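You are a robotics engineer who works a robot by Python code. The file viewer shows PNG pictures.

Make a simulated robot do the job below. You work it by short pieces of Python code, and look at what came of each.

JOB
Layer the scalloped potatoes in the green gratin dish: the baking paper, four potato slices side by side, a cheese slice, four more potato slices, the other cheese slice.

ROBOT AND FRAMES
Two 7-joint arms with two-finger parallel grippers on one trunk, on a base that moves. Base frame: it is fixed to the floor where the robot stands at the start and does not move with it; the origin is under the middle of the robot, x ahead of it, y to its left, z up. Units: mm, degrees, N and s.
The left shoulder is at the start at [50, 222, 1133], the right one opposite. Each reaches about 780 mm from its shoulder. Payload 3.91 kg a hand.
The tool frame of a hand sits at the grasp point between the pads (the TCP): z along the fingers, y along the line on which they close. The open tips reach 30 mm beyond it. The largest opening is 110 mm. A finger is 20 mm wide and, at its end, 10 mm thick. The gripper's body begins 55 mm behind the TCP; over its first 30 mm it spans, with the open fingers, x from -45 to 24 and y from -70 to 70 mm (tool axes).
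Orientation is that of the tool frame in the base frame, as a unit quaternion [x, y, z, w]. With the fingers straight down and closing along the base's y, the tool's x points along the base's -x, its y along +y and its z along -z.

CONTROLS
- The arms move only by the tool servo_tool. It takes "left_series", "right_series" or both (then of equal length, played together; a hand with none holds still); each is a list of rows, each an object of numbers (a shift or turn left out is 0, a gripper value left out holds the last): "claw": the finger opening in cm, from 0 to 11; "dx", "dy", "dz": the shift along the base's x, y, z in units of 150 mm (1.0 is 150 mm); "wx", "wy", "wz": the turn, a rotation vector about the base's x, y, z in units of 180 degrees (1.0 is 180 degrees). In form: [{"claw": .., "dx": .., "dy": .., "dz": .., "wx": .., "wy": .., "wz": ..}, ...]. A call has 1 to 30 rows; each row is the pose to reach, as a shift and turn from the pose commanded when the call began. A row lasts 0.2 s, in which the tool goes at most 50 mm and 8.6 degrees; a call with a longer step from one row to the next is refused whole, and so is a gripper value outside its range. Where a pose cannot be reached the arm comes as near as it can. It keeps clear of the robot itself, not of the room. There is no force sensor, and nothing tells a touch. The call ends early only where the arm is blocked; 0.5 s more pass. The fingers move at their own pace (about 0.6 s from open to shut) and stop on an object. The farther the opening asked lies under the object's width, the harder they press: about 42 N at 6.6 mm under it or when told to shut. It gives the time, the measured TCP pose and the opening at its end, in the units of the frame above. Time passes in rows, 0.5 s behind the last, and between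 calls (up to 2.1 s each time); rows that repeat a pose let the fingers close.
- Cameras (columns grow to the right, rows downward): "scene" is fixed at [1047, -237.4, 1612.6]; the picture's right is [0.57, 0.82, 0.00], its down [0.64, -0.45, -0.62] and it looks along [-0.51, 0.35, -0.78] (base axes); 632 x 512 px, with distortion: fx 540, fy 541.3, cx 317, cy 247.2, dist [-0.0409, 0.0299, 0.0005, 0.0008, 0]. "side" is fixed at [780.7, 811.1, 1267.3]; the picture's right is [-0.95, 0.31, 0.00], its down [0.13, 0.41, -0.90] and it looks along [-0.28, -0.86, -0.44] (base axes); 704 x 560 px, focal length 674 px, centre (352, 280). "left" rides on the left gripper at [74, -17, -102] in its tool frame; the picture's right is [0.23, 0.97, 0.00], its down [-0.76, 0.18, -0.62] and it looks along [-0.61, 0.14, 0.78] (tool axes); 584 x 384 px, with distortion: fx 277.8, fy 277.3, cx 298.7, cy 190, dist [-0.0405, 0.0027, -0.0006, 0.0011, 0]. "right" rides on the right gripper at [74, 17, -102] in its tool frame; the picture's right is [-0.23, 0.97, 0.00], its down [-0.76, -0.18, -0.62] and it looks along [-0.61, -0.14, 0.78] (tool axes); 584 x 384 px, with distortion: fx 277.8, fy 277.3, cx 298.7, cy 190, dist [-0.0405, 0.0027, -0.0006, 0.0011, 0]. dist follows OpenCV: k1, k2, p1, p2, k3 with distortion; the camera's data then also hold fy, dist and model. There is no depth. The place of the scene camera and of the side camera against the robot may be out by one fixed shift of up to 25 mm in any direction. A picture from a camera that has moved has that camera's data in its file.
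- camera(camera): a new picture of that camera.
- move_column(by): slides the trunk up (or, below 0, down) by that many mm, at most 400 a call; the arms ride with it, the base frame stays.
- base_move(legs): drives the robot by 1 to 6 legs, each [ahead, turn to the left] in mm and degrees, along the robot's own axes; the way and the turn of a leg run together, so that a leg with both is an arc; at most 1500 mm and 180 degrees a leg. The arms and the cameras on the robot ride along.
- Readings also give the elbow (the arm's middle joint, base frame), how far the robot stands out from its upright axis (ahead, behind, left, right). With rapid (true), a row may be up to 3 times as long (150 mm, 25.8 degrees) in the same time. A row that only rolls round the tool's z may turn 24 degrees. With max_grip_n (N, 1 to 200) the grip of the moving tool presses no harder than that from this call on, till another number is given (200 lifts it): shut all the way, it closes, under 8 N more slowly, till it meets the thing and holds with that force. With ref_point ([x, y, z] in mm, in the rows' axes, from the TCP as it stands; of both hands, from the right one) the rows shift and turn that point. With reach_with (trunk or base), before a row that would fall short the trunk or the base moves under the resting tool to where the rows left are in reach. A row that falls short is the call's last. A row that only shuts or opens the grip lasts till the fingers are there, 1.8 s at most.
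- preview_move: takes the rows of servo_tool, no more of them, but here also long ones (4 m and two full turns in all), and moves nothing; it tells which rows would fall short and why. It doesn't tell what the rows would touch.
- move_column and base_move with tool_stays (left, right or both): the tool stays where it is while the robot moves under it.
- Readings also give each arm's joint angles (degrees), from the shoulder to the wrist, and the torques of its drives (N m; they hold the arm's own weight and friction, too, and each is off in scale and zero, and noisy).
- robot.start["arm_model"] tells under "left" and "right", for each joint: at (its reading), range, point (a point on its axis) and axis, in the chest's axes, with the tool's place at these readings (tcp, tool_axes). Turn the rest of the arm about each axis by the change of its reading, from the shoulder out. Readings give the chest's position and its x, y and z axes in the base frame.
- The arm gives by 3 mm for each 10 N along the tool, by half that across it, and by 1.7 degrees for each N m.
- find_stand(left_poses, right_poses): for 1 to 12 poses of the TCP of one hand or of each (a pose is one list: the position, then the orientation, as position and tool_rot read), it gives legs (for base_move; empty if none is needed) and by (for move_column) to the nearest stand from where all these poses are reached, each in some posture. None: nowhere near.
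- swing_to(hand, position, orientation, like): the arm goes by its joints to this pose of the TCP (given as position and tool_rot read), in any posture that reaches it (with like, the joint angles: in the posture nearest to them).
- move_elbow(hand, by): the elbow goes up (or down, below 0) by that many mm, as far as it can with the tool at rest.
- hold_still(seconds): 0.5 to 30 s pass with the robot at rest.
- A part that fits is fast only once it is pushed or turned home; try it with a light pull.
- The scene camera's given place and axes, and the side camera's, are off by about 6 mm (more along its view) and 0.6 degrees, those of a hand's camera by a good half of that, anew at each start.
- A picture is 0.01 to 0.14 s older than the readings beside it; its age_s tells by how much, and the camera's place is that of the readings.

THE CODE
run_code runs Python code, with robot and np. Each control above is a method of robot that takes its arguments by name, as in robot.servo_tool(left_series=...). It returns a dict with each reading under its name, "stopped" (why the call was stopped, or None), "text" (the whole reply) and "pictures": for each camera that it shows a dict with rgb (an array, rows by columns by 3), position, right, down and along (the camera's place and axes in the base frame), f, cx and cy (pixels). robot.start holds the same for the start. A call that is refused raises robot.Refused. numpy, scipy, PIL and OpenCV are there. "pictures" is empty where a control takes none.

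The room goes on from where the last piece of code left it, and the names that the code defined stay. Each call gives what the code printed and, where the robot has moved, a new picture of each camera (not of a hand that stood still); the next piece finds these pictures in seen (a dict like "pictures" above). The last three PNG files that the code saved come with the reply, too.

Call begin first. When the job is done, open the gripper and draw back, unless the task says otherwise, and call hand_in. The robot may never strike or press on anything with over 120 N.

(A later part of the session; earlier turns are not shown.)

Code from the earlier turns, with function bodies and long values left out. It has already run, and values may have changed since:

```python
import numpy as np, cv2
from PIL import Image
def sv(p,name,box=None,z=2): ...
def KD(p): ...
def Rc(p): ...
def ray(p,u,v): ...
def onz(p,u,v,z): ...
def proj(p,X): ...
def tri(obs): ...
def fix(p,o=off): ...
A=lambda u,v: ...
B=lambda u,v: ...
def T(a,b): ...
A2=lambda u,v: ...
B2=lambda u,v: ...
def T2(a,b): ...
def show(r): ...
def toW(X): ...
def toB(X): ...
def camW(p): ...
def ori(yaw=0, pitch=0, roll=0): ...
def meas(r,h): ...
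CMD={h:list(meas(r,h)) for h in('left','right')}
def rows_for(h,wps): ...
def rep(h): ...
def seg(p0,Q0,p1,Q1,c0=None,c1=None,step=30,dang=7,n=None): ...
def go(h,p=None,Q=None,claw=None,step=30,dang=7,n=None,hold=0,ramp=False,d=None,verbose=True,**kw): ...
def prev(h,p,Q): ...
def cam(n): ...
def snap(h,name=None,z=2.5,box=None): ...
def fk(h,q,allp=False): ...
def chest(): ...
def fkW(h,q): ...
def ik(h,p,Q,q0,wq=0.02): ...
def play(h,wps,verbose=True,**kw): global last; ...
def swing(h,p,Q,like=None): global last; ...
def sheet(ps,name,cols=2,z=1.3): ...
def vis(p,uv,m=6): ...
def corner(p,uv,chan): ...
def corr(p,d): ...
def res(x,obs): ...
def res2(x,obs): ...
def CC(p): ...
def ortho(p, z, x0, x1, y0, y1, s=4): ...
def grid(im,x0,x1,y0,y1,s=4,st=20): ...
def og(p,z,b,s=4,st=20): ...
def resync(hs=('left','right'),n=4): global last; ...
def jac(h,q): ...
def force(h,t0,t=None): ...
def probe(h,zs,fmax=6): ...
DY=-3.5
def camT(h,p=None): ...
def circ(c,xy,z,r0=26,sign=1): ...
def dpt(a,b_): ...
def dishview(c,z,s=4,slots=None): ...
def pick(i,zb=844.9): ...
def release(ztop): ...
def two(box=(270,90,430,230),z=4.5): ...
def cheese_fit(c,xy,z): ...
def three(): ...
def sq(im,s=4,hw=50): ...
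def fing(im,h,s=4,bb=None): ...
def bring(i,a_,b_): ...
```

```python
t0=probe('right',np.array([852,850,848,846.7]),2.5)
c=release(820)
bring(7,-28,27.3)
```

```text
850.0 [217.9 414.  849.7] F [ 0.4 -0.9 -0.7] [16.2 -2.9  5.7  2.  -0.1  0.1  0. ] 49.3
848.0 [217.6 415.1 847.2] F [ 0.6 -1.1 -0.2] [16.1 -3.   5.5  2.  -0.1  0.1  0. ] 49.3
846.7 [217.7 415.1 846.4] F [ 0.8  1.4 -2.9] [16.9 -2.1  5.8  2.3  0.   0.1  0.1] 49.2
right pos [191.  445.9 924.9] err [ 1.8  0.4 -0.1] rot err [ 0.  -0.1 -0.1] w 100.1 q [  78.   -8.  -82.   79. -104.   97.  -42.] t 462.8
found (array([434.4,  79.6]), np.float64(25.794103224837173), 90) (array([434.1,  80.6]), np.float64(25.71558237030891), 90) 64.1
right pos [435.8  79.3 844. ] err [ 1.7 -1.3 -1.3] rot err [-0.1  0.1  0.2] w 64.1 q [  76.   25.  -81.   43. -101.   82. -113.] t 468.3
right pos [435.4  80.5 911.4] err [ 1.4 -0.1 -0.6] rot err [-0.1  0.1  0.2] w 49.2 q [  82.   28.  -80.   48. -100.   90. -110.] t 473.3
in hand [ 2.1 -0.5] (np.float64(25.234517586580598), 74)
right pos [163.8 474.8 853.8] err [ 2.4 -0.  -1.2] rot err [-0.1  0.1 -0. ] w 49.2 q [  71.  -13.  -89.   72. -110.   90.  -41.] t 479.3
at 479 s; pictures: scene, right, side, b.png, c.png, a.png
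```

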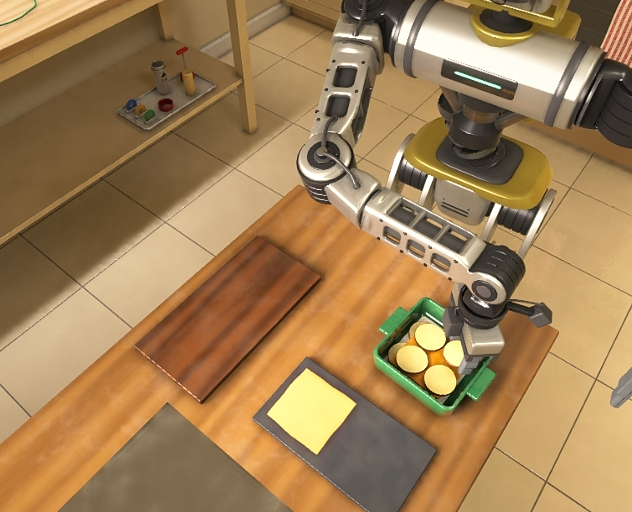

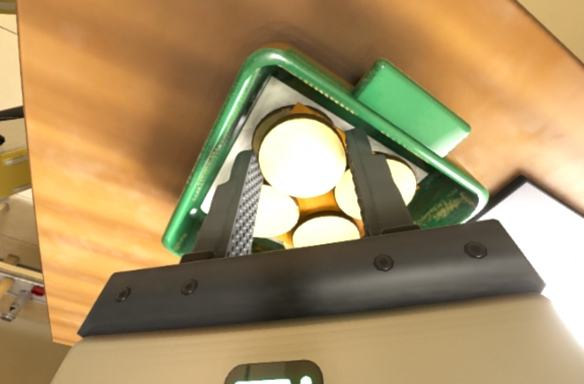

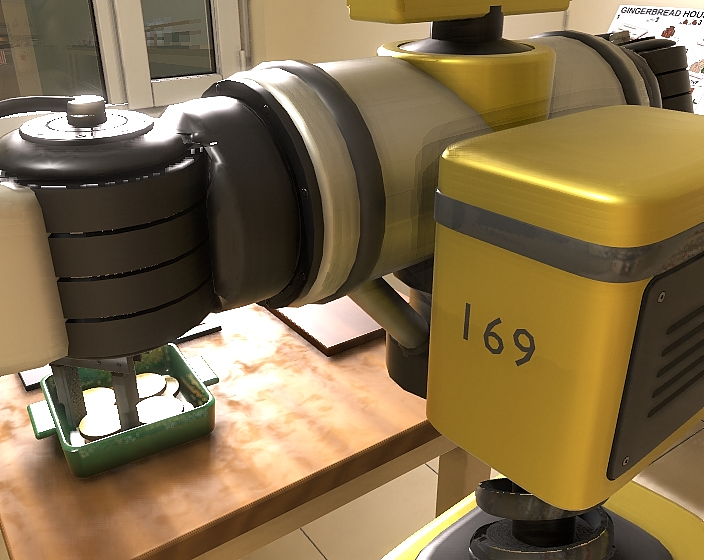

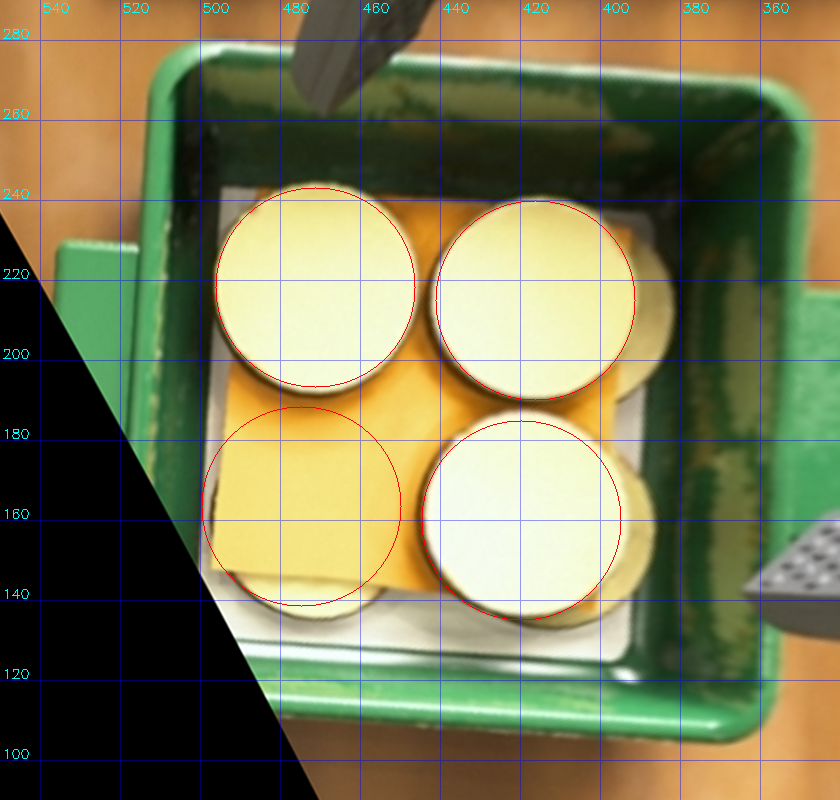

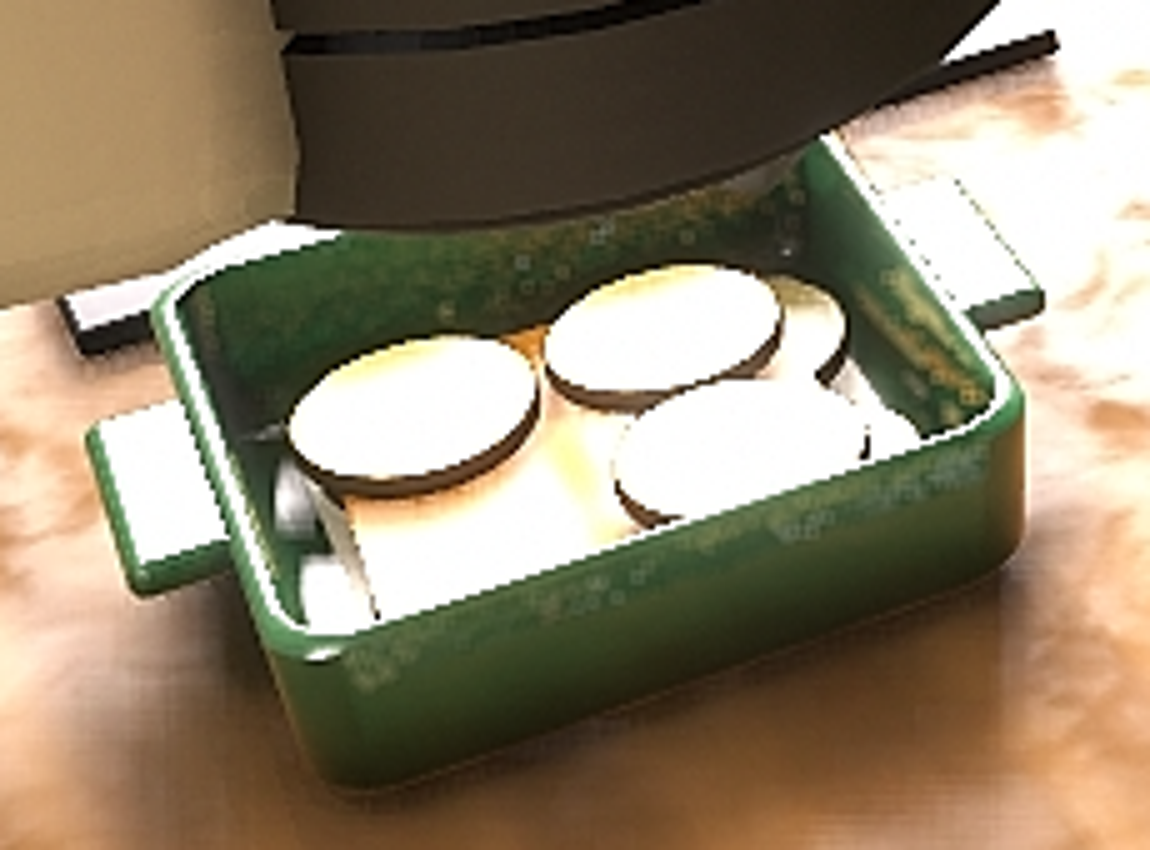

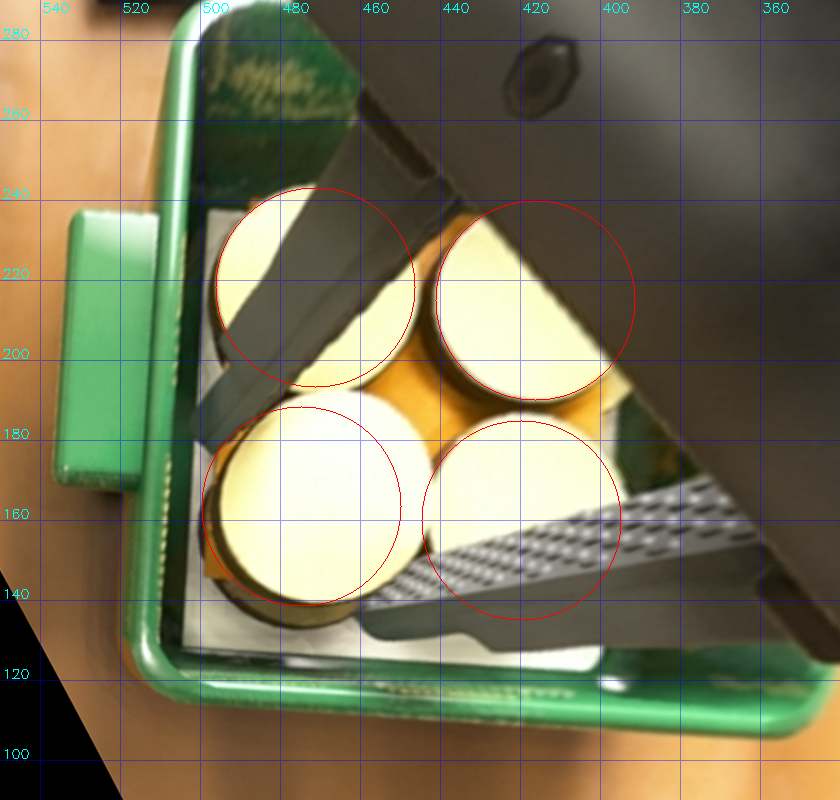

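```python
t0=probe('right',np.array([853,851,849,847.7,846.7]),2.5)
c=release(820)
go('right',[190,455,915],ori(DY),dang=8)
c=camT('right');Image.fromarray(dishview(c,820,4,27.5)).save('a.png')
```

```text
851.0 [163.9 475.  849.9] F [-0.2 -0.1 -0.3] [14.5 -4.2  5.5  2.2 -0.1  0.1  0. ] 49.2
849.0 [163.  474.3 848.1] F [-0.7 -0.5  0.8] [14.2 -3.9  5.4  1.9 -0.1  0.   0.1] 49.2
847.7 [163.2 474.5 846.3] F [-0.2 -0.2  0.2] [14.2 -4.   5.5  2.2 -0.1  0.   0.1] 49.2
846.7 [162.7 474.5 845. ] F [-0.4  1.6 -0.3] [14.3 -3.1  5.4  2.4 -0.1  0.1  0.1] 49.2
right pos [189.7 445.6 925.5] err [0.5 0.1 0.5] rot err [ 0.  -0.  -0.1] w 100.1 q [  78.   -8.  -82.   78. -104.   97.  -42.] t 486.0
right pos [191.7 454.4 914.1] err [ 1.7 -0.6 -0.9] rot err [-0.2 -0.1  0.2] w 100.1 q [  79.   -9.  -85.   76. -102.   94.  -88.] t 487.6
at 488 s; pictures: scene, right, side, b.png, c.png, a.png
```

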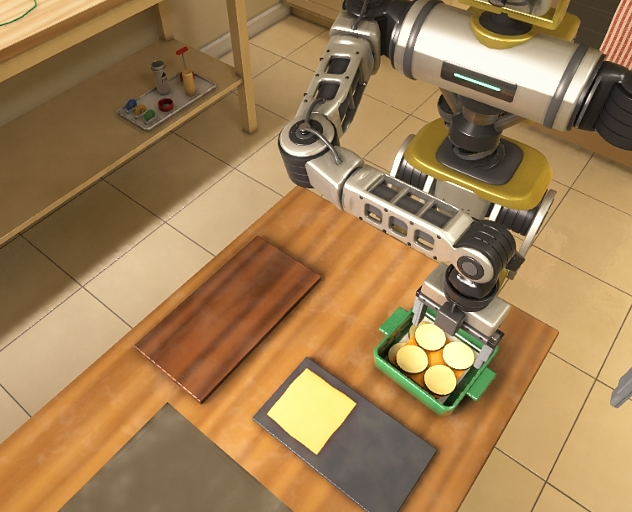

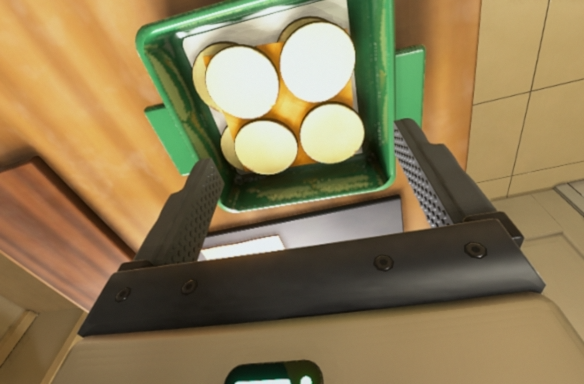

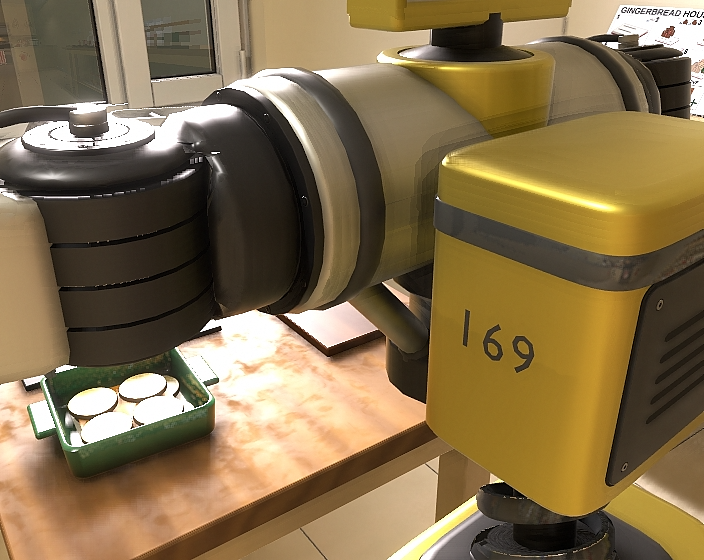

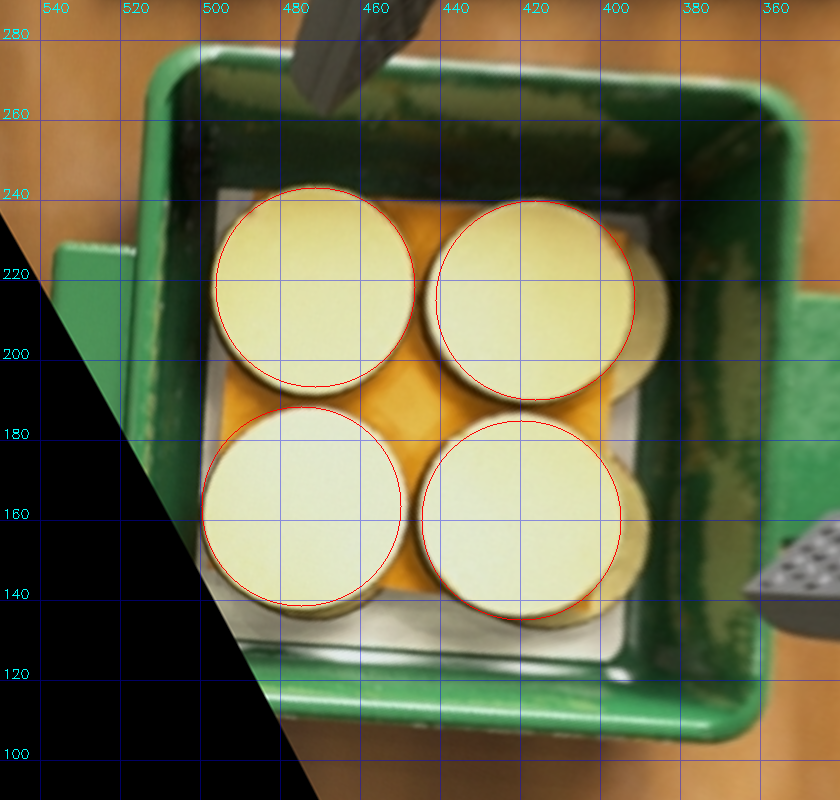

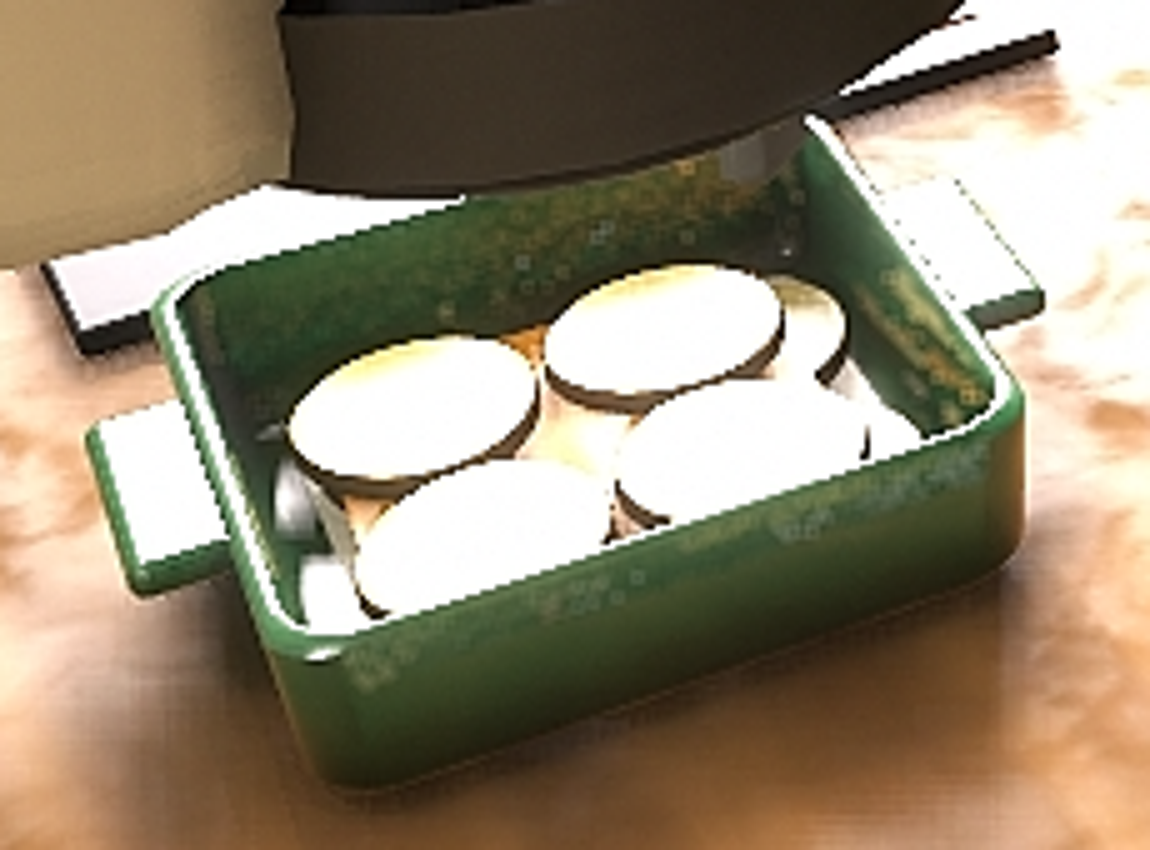

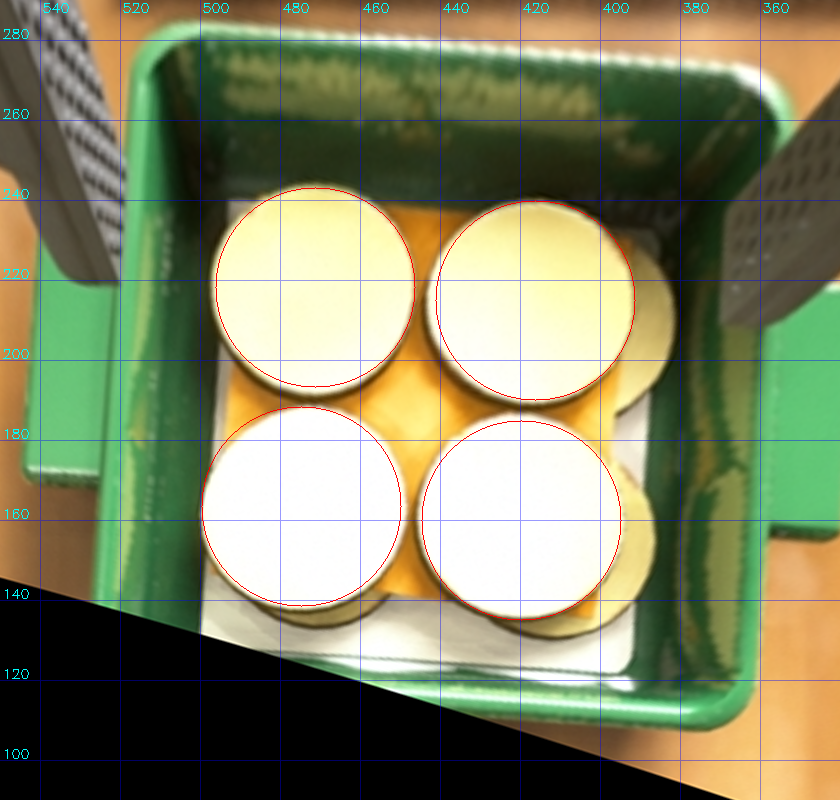

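```python
go('right',[210,300,960],ori(10),step=30,verbose=False)
go('right',[270,170,950],ori(45,28),claw=110,step=25,verbose=False)
go('right',[285,200,900],step=15)
go('left',[300,520,960],ori(0),step=35,verbose=False)
go('left',[372,340,890],claw=108,step=25,hold=1)
c=camT('left');cc_,im=cheese_fit(c,(379,338),809.7);Image.fromarray(im).save('a.png')
```

```text
right pos [285.8 200.2 899.1] err [ 0.8  0.2 -0.9] rot err [-0.2 -0.2 -0.3] w 110.2 q [  70.   50.  -81.  115. -116.   64. -154.] t 492.7
left pos [372.2 340.2 890.2] err [0.2 0.2 0.2] rot err [ 0.   0.2 -0.1] w 109.8 q [  82.   -2.  -88.   44.  -97.   85. -139.] t 497.0
cheese centre 379.1 337.5 area 9812.5625 Y at mid 286.625 387.375 X 328.875 429.875
at 497 s; pictures: scene, right, left, side, a.png
```

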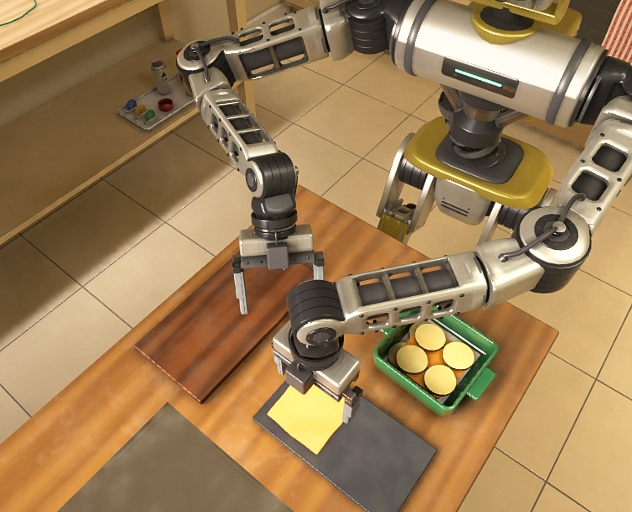

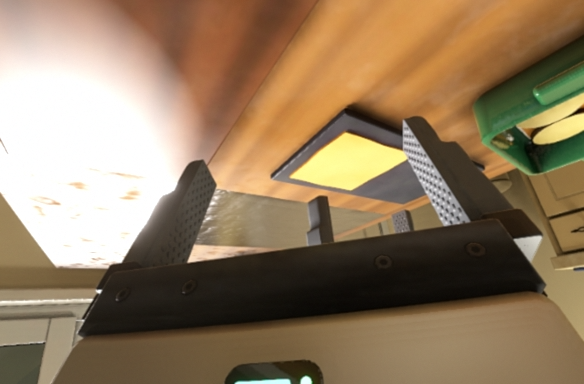

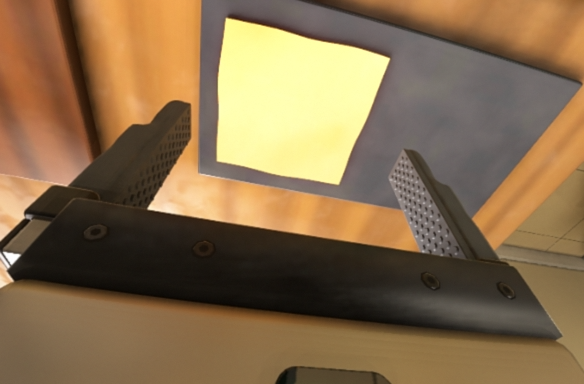

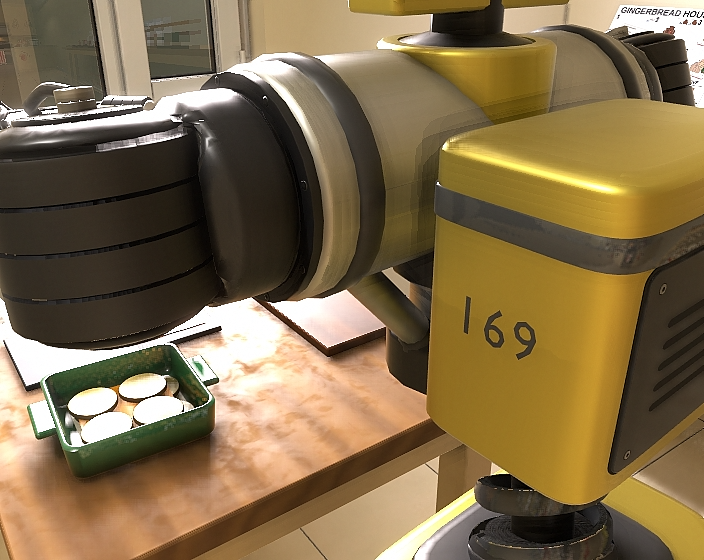

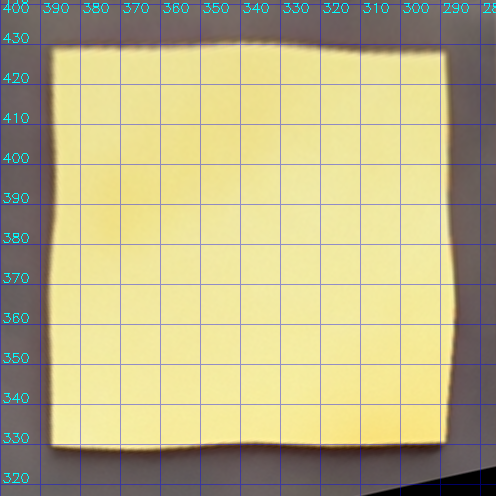

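```python
go('left',[379.3,337.2,850],step=10,verbose=False)
t0=probe('left',np.array([842,840,838.5,837.3]),3)
ims=[]
go('left',claw=70,n=10,ramp=True,hold=2,max_grip_n=10);ims.append(two())
go('left',claw=44,n=7,ramp=True,hold=2);ims.append(two())
Image.fromarray(np.vstack(ims)).save('a.png')
```

```text
840.0 [381.8 338.  839.2] F [ 1.  -0.5 -0.8] [14.8 -1.7  3.9  1.  -0.  -0.1  0. ] 109.8
838.5 [379.7 335.  838.5] F [ 0.2 -0.1 -0. ] [14.7 -2.1  4.   0.5  0.  -0.1 -0.1] 109.8
837.3 [380.7 336.1 836.5] F [ 0.1 -0.2 -0. ] [14.8 -2.1  3.7  0.4 -0.  -0.1  0. ] 109.8
left pos [380.5 335.9 836.5] err [ 1.2 -1.3 -0.8] rot err [-0.1  0.1 -0.1] w 69.3 q [  77.   -7.  -90.   32.  -99.   80. -144.] t 509.8
left pos [380.5 335.7 836.5] err [ 1.2 -1.5 -0.8] rot err [-0.1  0.1 -0.1] w 42.4 q [  77.   -7.  -90.   32.  -99.   80. -144.] t 513.5
at 514 s; pictures: scene, left, side, a.png
```

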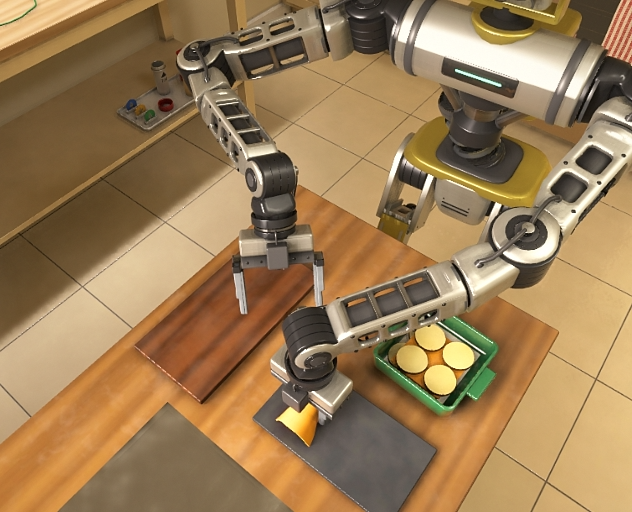

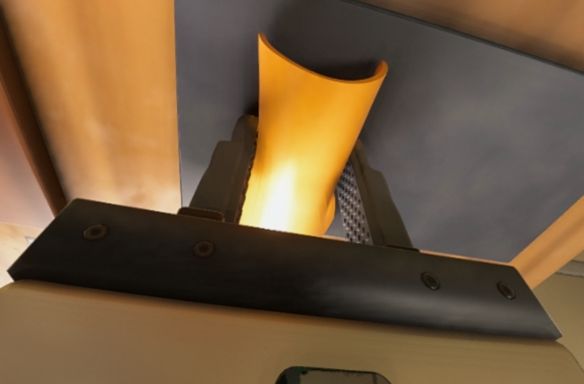

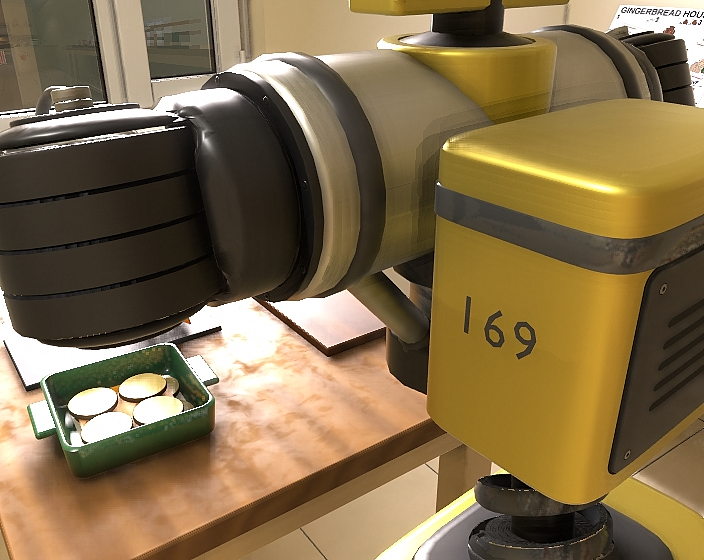

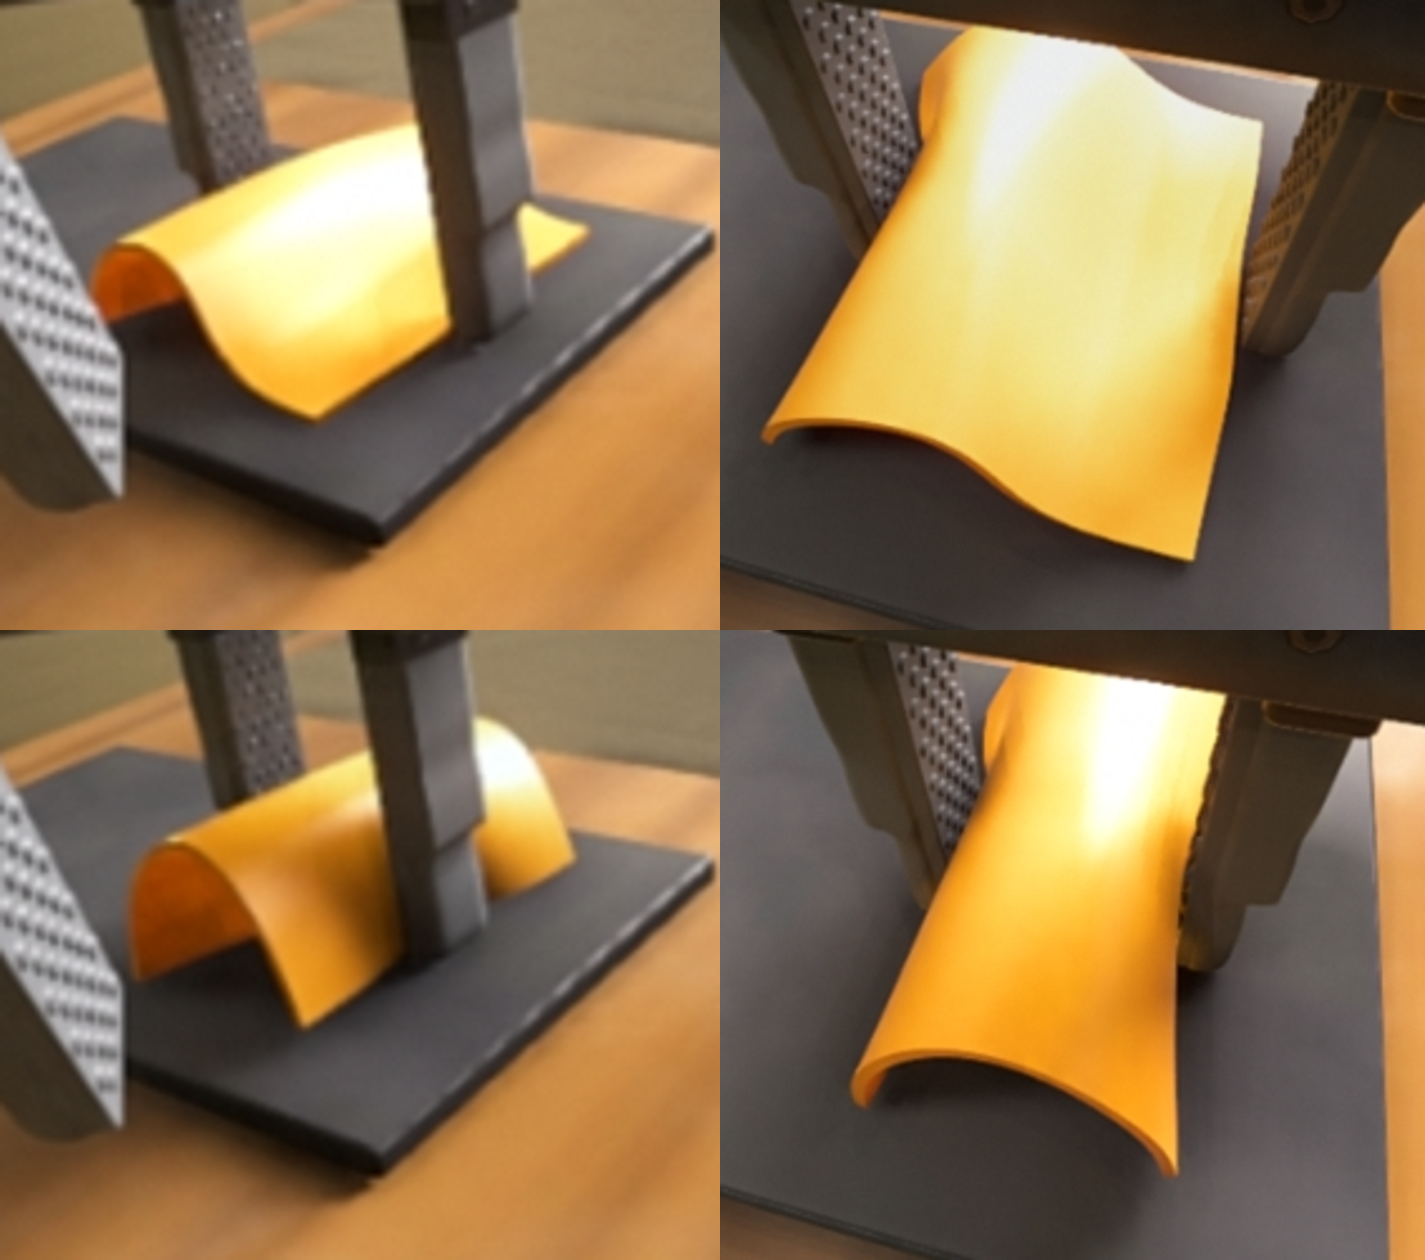

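```python
go('left',d=[0,0,8],step=2.5,verbose=False)
go('left',claw=34,n=3,ramp=True,hold=1,verbose=False)
go('left',d=[0,0,9],step=2.5);ims=[two()]
go('left',claw=27,n=2,ramp=True,hold=1,verbose=False)
go('left',d=[0,0,6],step=2.5);ims.append(two())
Image.fromarray(np.vstack(ims)).save('a.png')
```

```text
left pos [380.  337.3 854.3] err [0.7 0.1 0. ] rot err [-0.2  0.  -0.1] w 34.0 q [  78.   -6.  -90.   36.  -98.   81. -143.] t 522.9
left pos [379.9 337.7 861.6] err [0.6 0.5 1.3] rot err [-0.2  0.  -0.1] w 26.2 q [  79.   -5.  -89.   37.  -98.   82. -142.] t 525.2
at 525 s; pictures: scene, left, side, a.png
```

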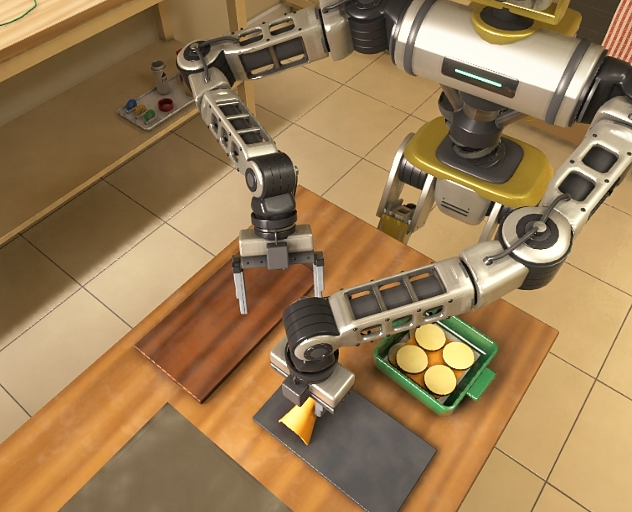

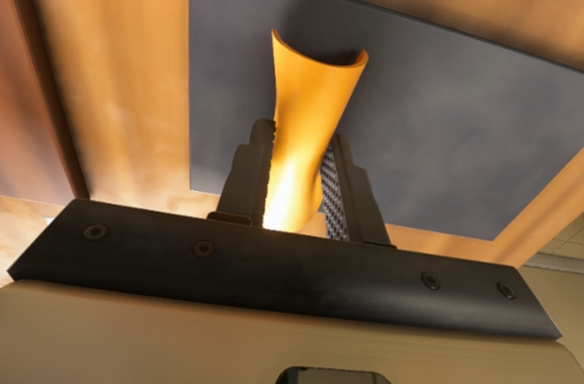

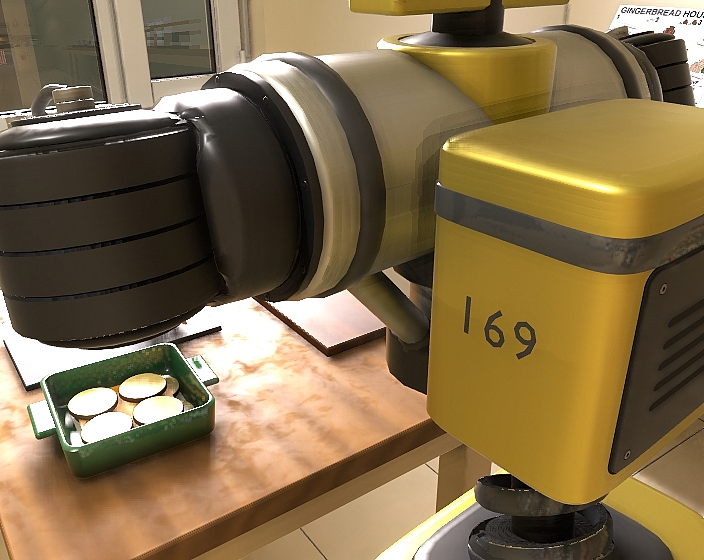

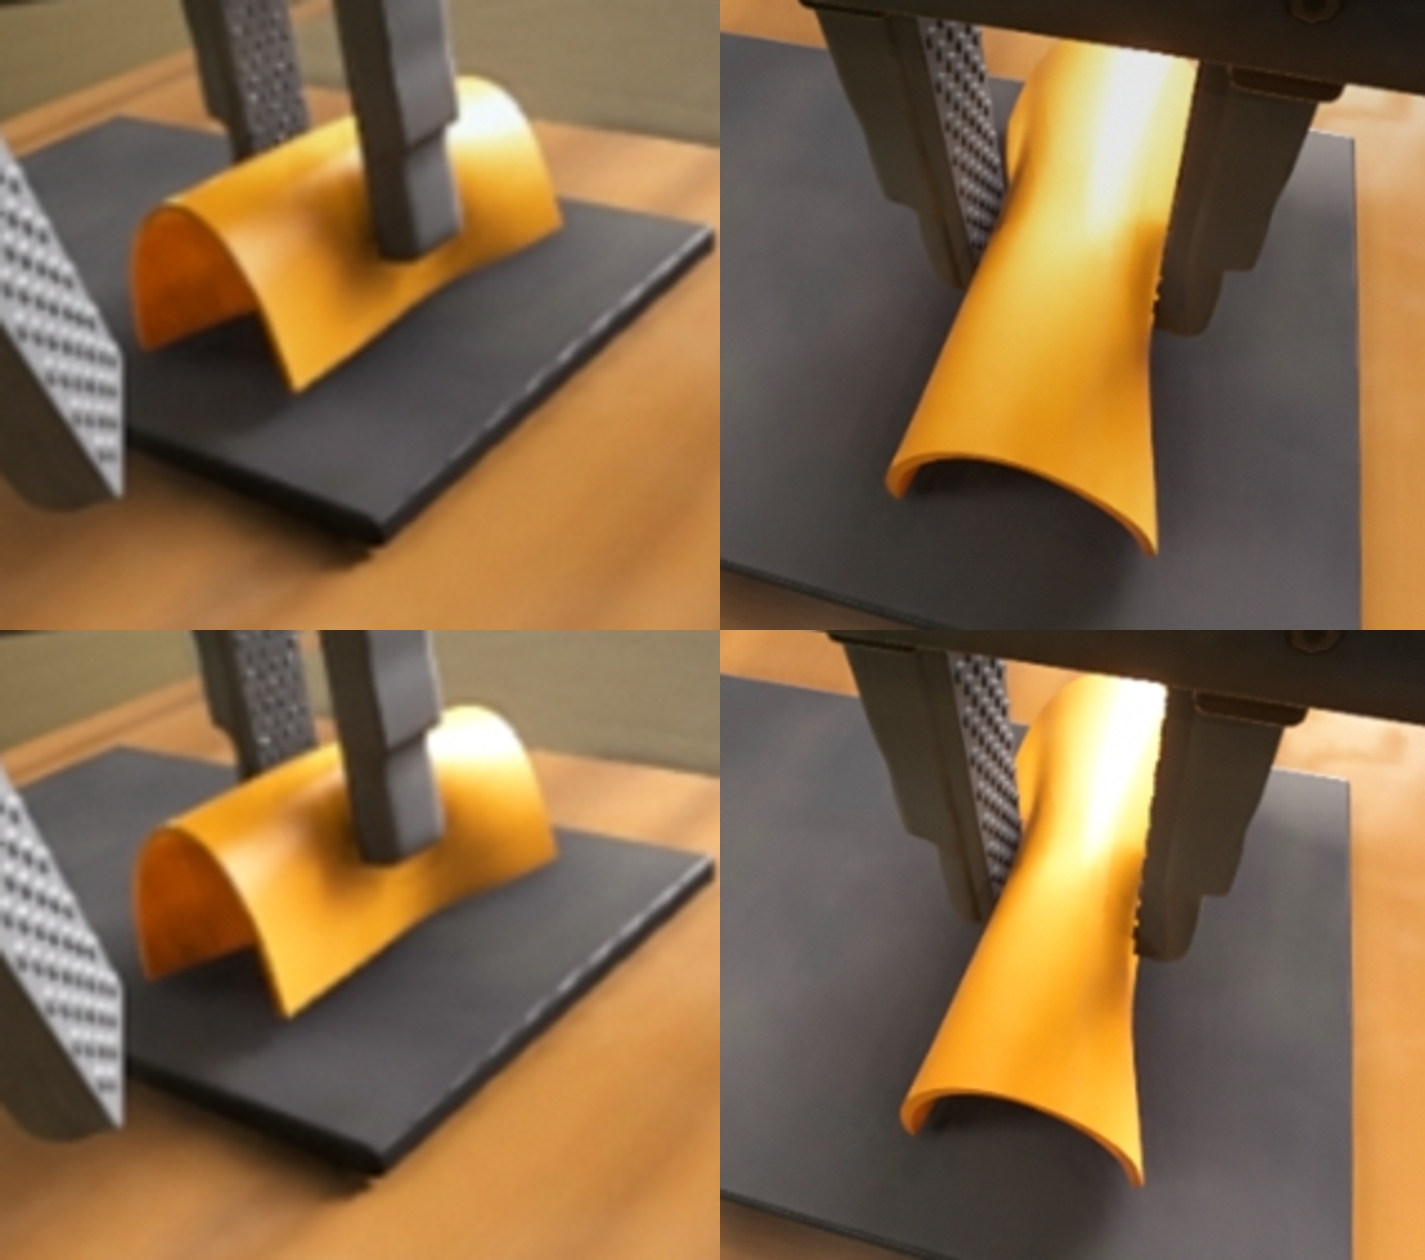

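```python
go('left',claw=7,n=5,ramp=True,hold=1,verbose=False)
go('left',d=[0,0,16],step=2.5);ims=[two((270,100,430,240))]
last=robot.hold_still(seconds=3);ims.append(two((270,100,430,240)))
Image.fromarray(np.vstack(ims)).save('a.png')
```

```text
left pos [378.7 337.4 875.5] err [-0.6  0.2 -0.8] rot err [-0.1 -0.1 -0.1] w 7.4 q [  80.   -5.  -89.   38.  -97.   84. -142.] t 534.4
at 538 s; pictures: scene, left, side, a.png
```

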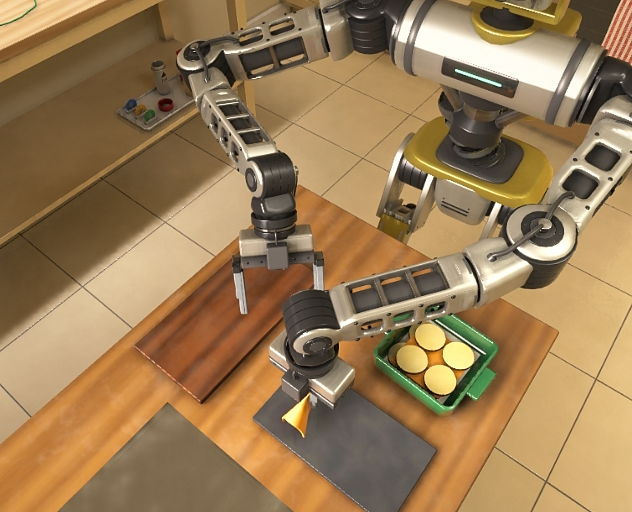

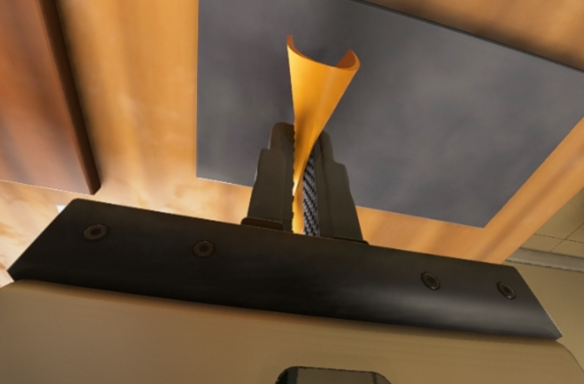

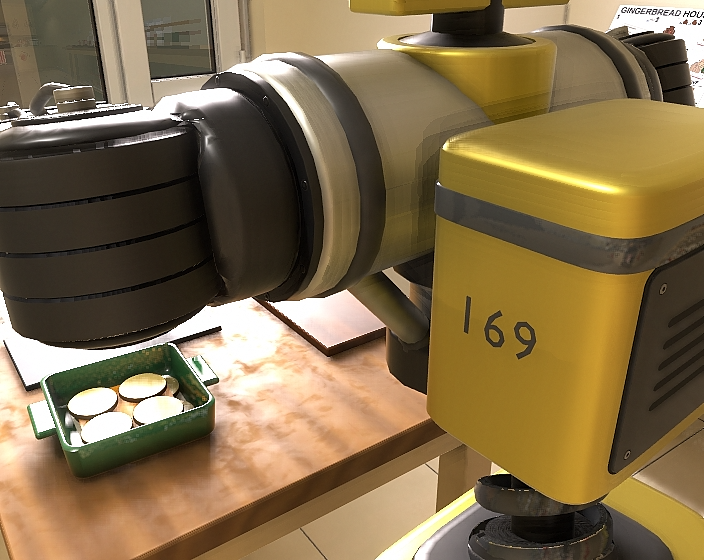

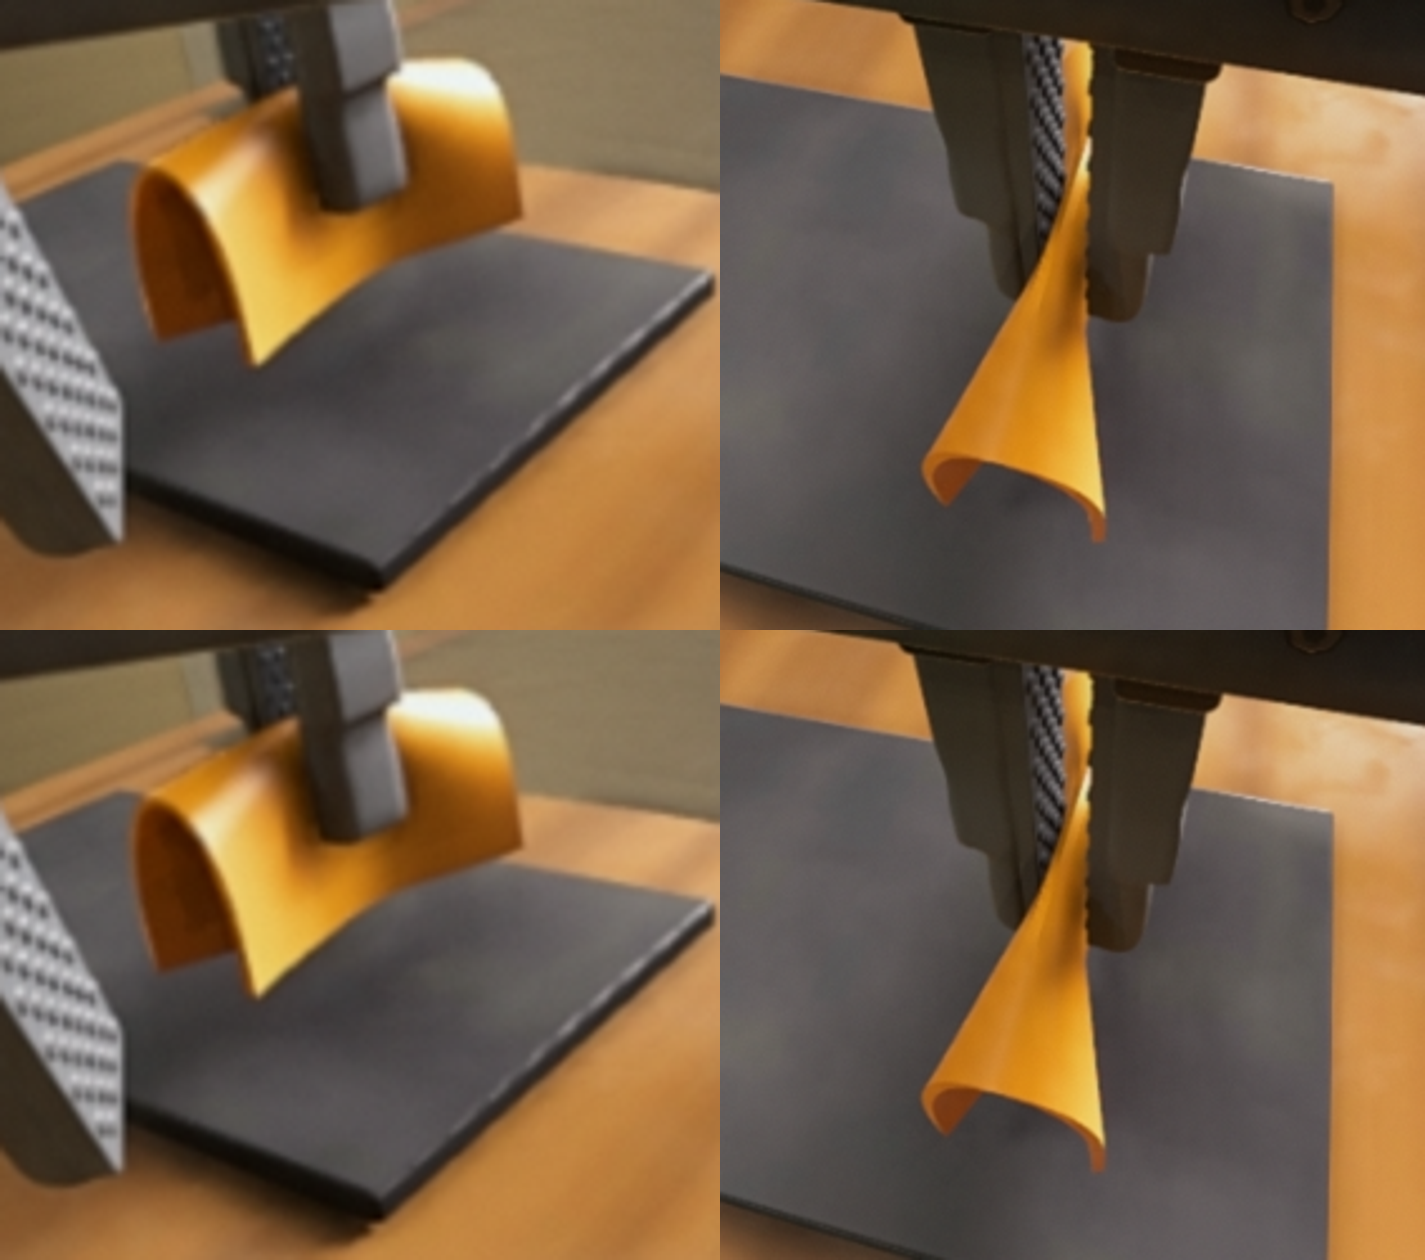

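```python
go('left',[379.3,340,925],step=8,verbose=False)
go('left',[188,443.3,925],ori(DY),step=14,verbose=False)
go('left',[188,443.3,897],step=6,hold=1)
go('right',[240,220,940],ori(55,22),step=20,verbose=False)
go('right',[180,285,930],ori(68,24),step=20,verbose=False)
Image.fromarray(three()).save('a.png')
c=camT('left');DC=np.array([188.7,443.3]);Image.fromarray(np.hstack([dishview(c,821,3.5,27.5),dishview(c,841,3.5)])).save('b.png')
```

```text
left pos [188.6 442.  897.6] err [ 0.6 -1.3  0.6] rot err [-0.2  0.3 -0.1] w 7.4 q [  79.   38.  -90.  114. -100.   87. -113.] t 544.5
at 547 s; pictures: scene, right, left, side, a.png, b.png
```

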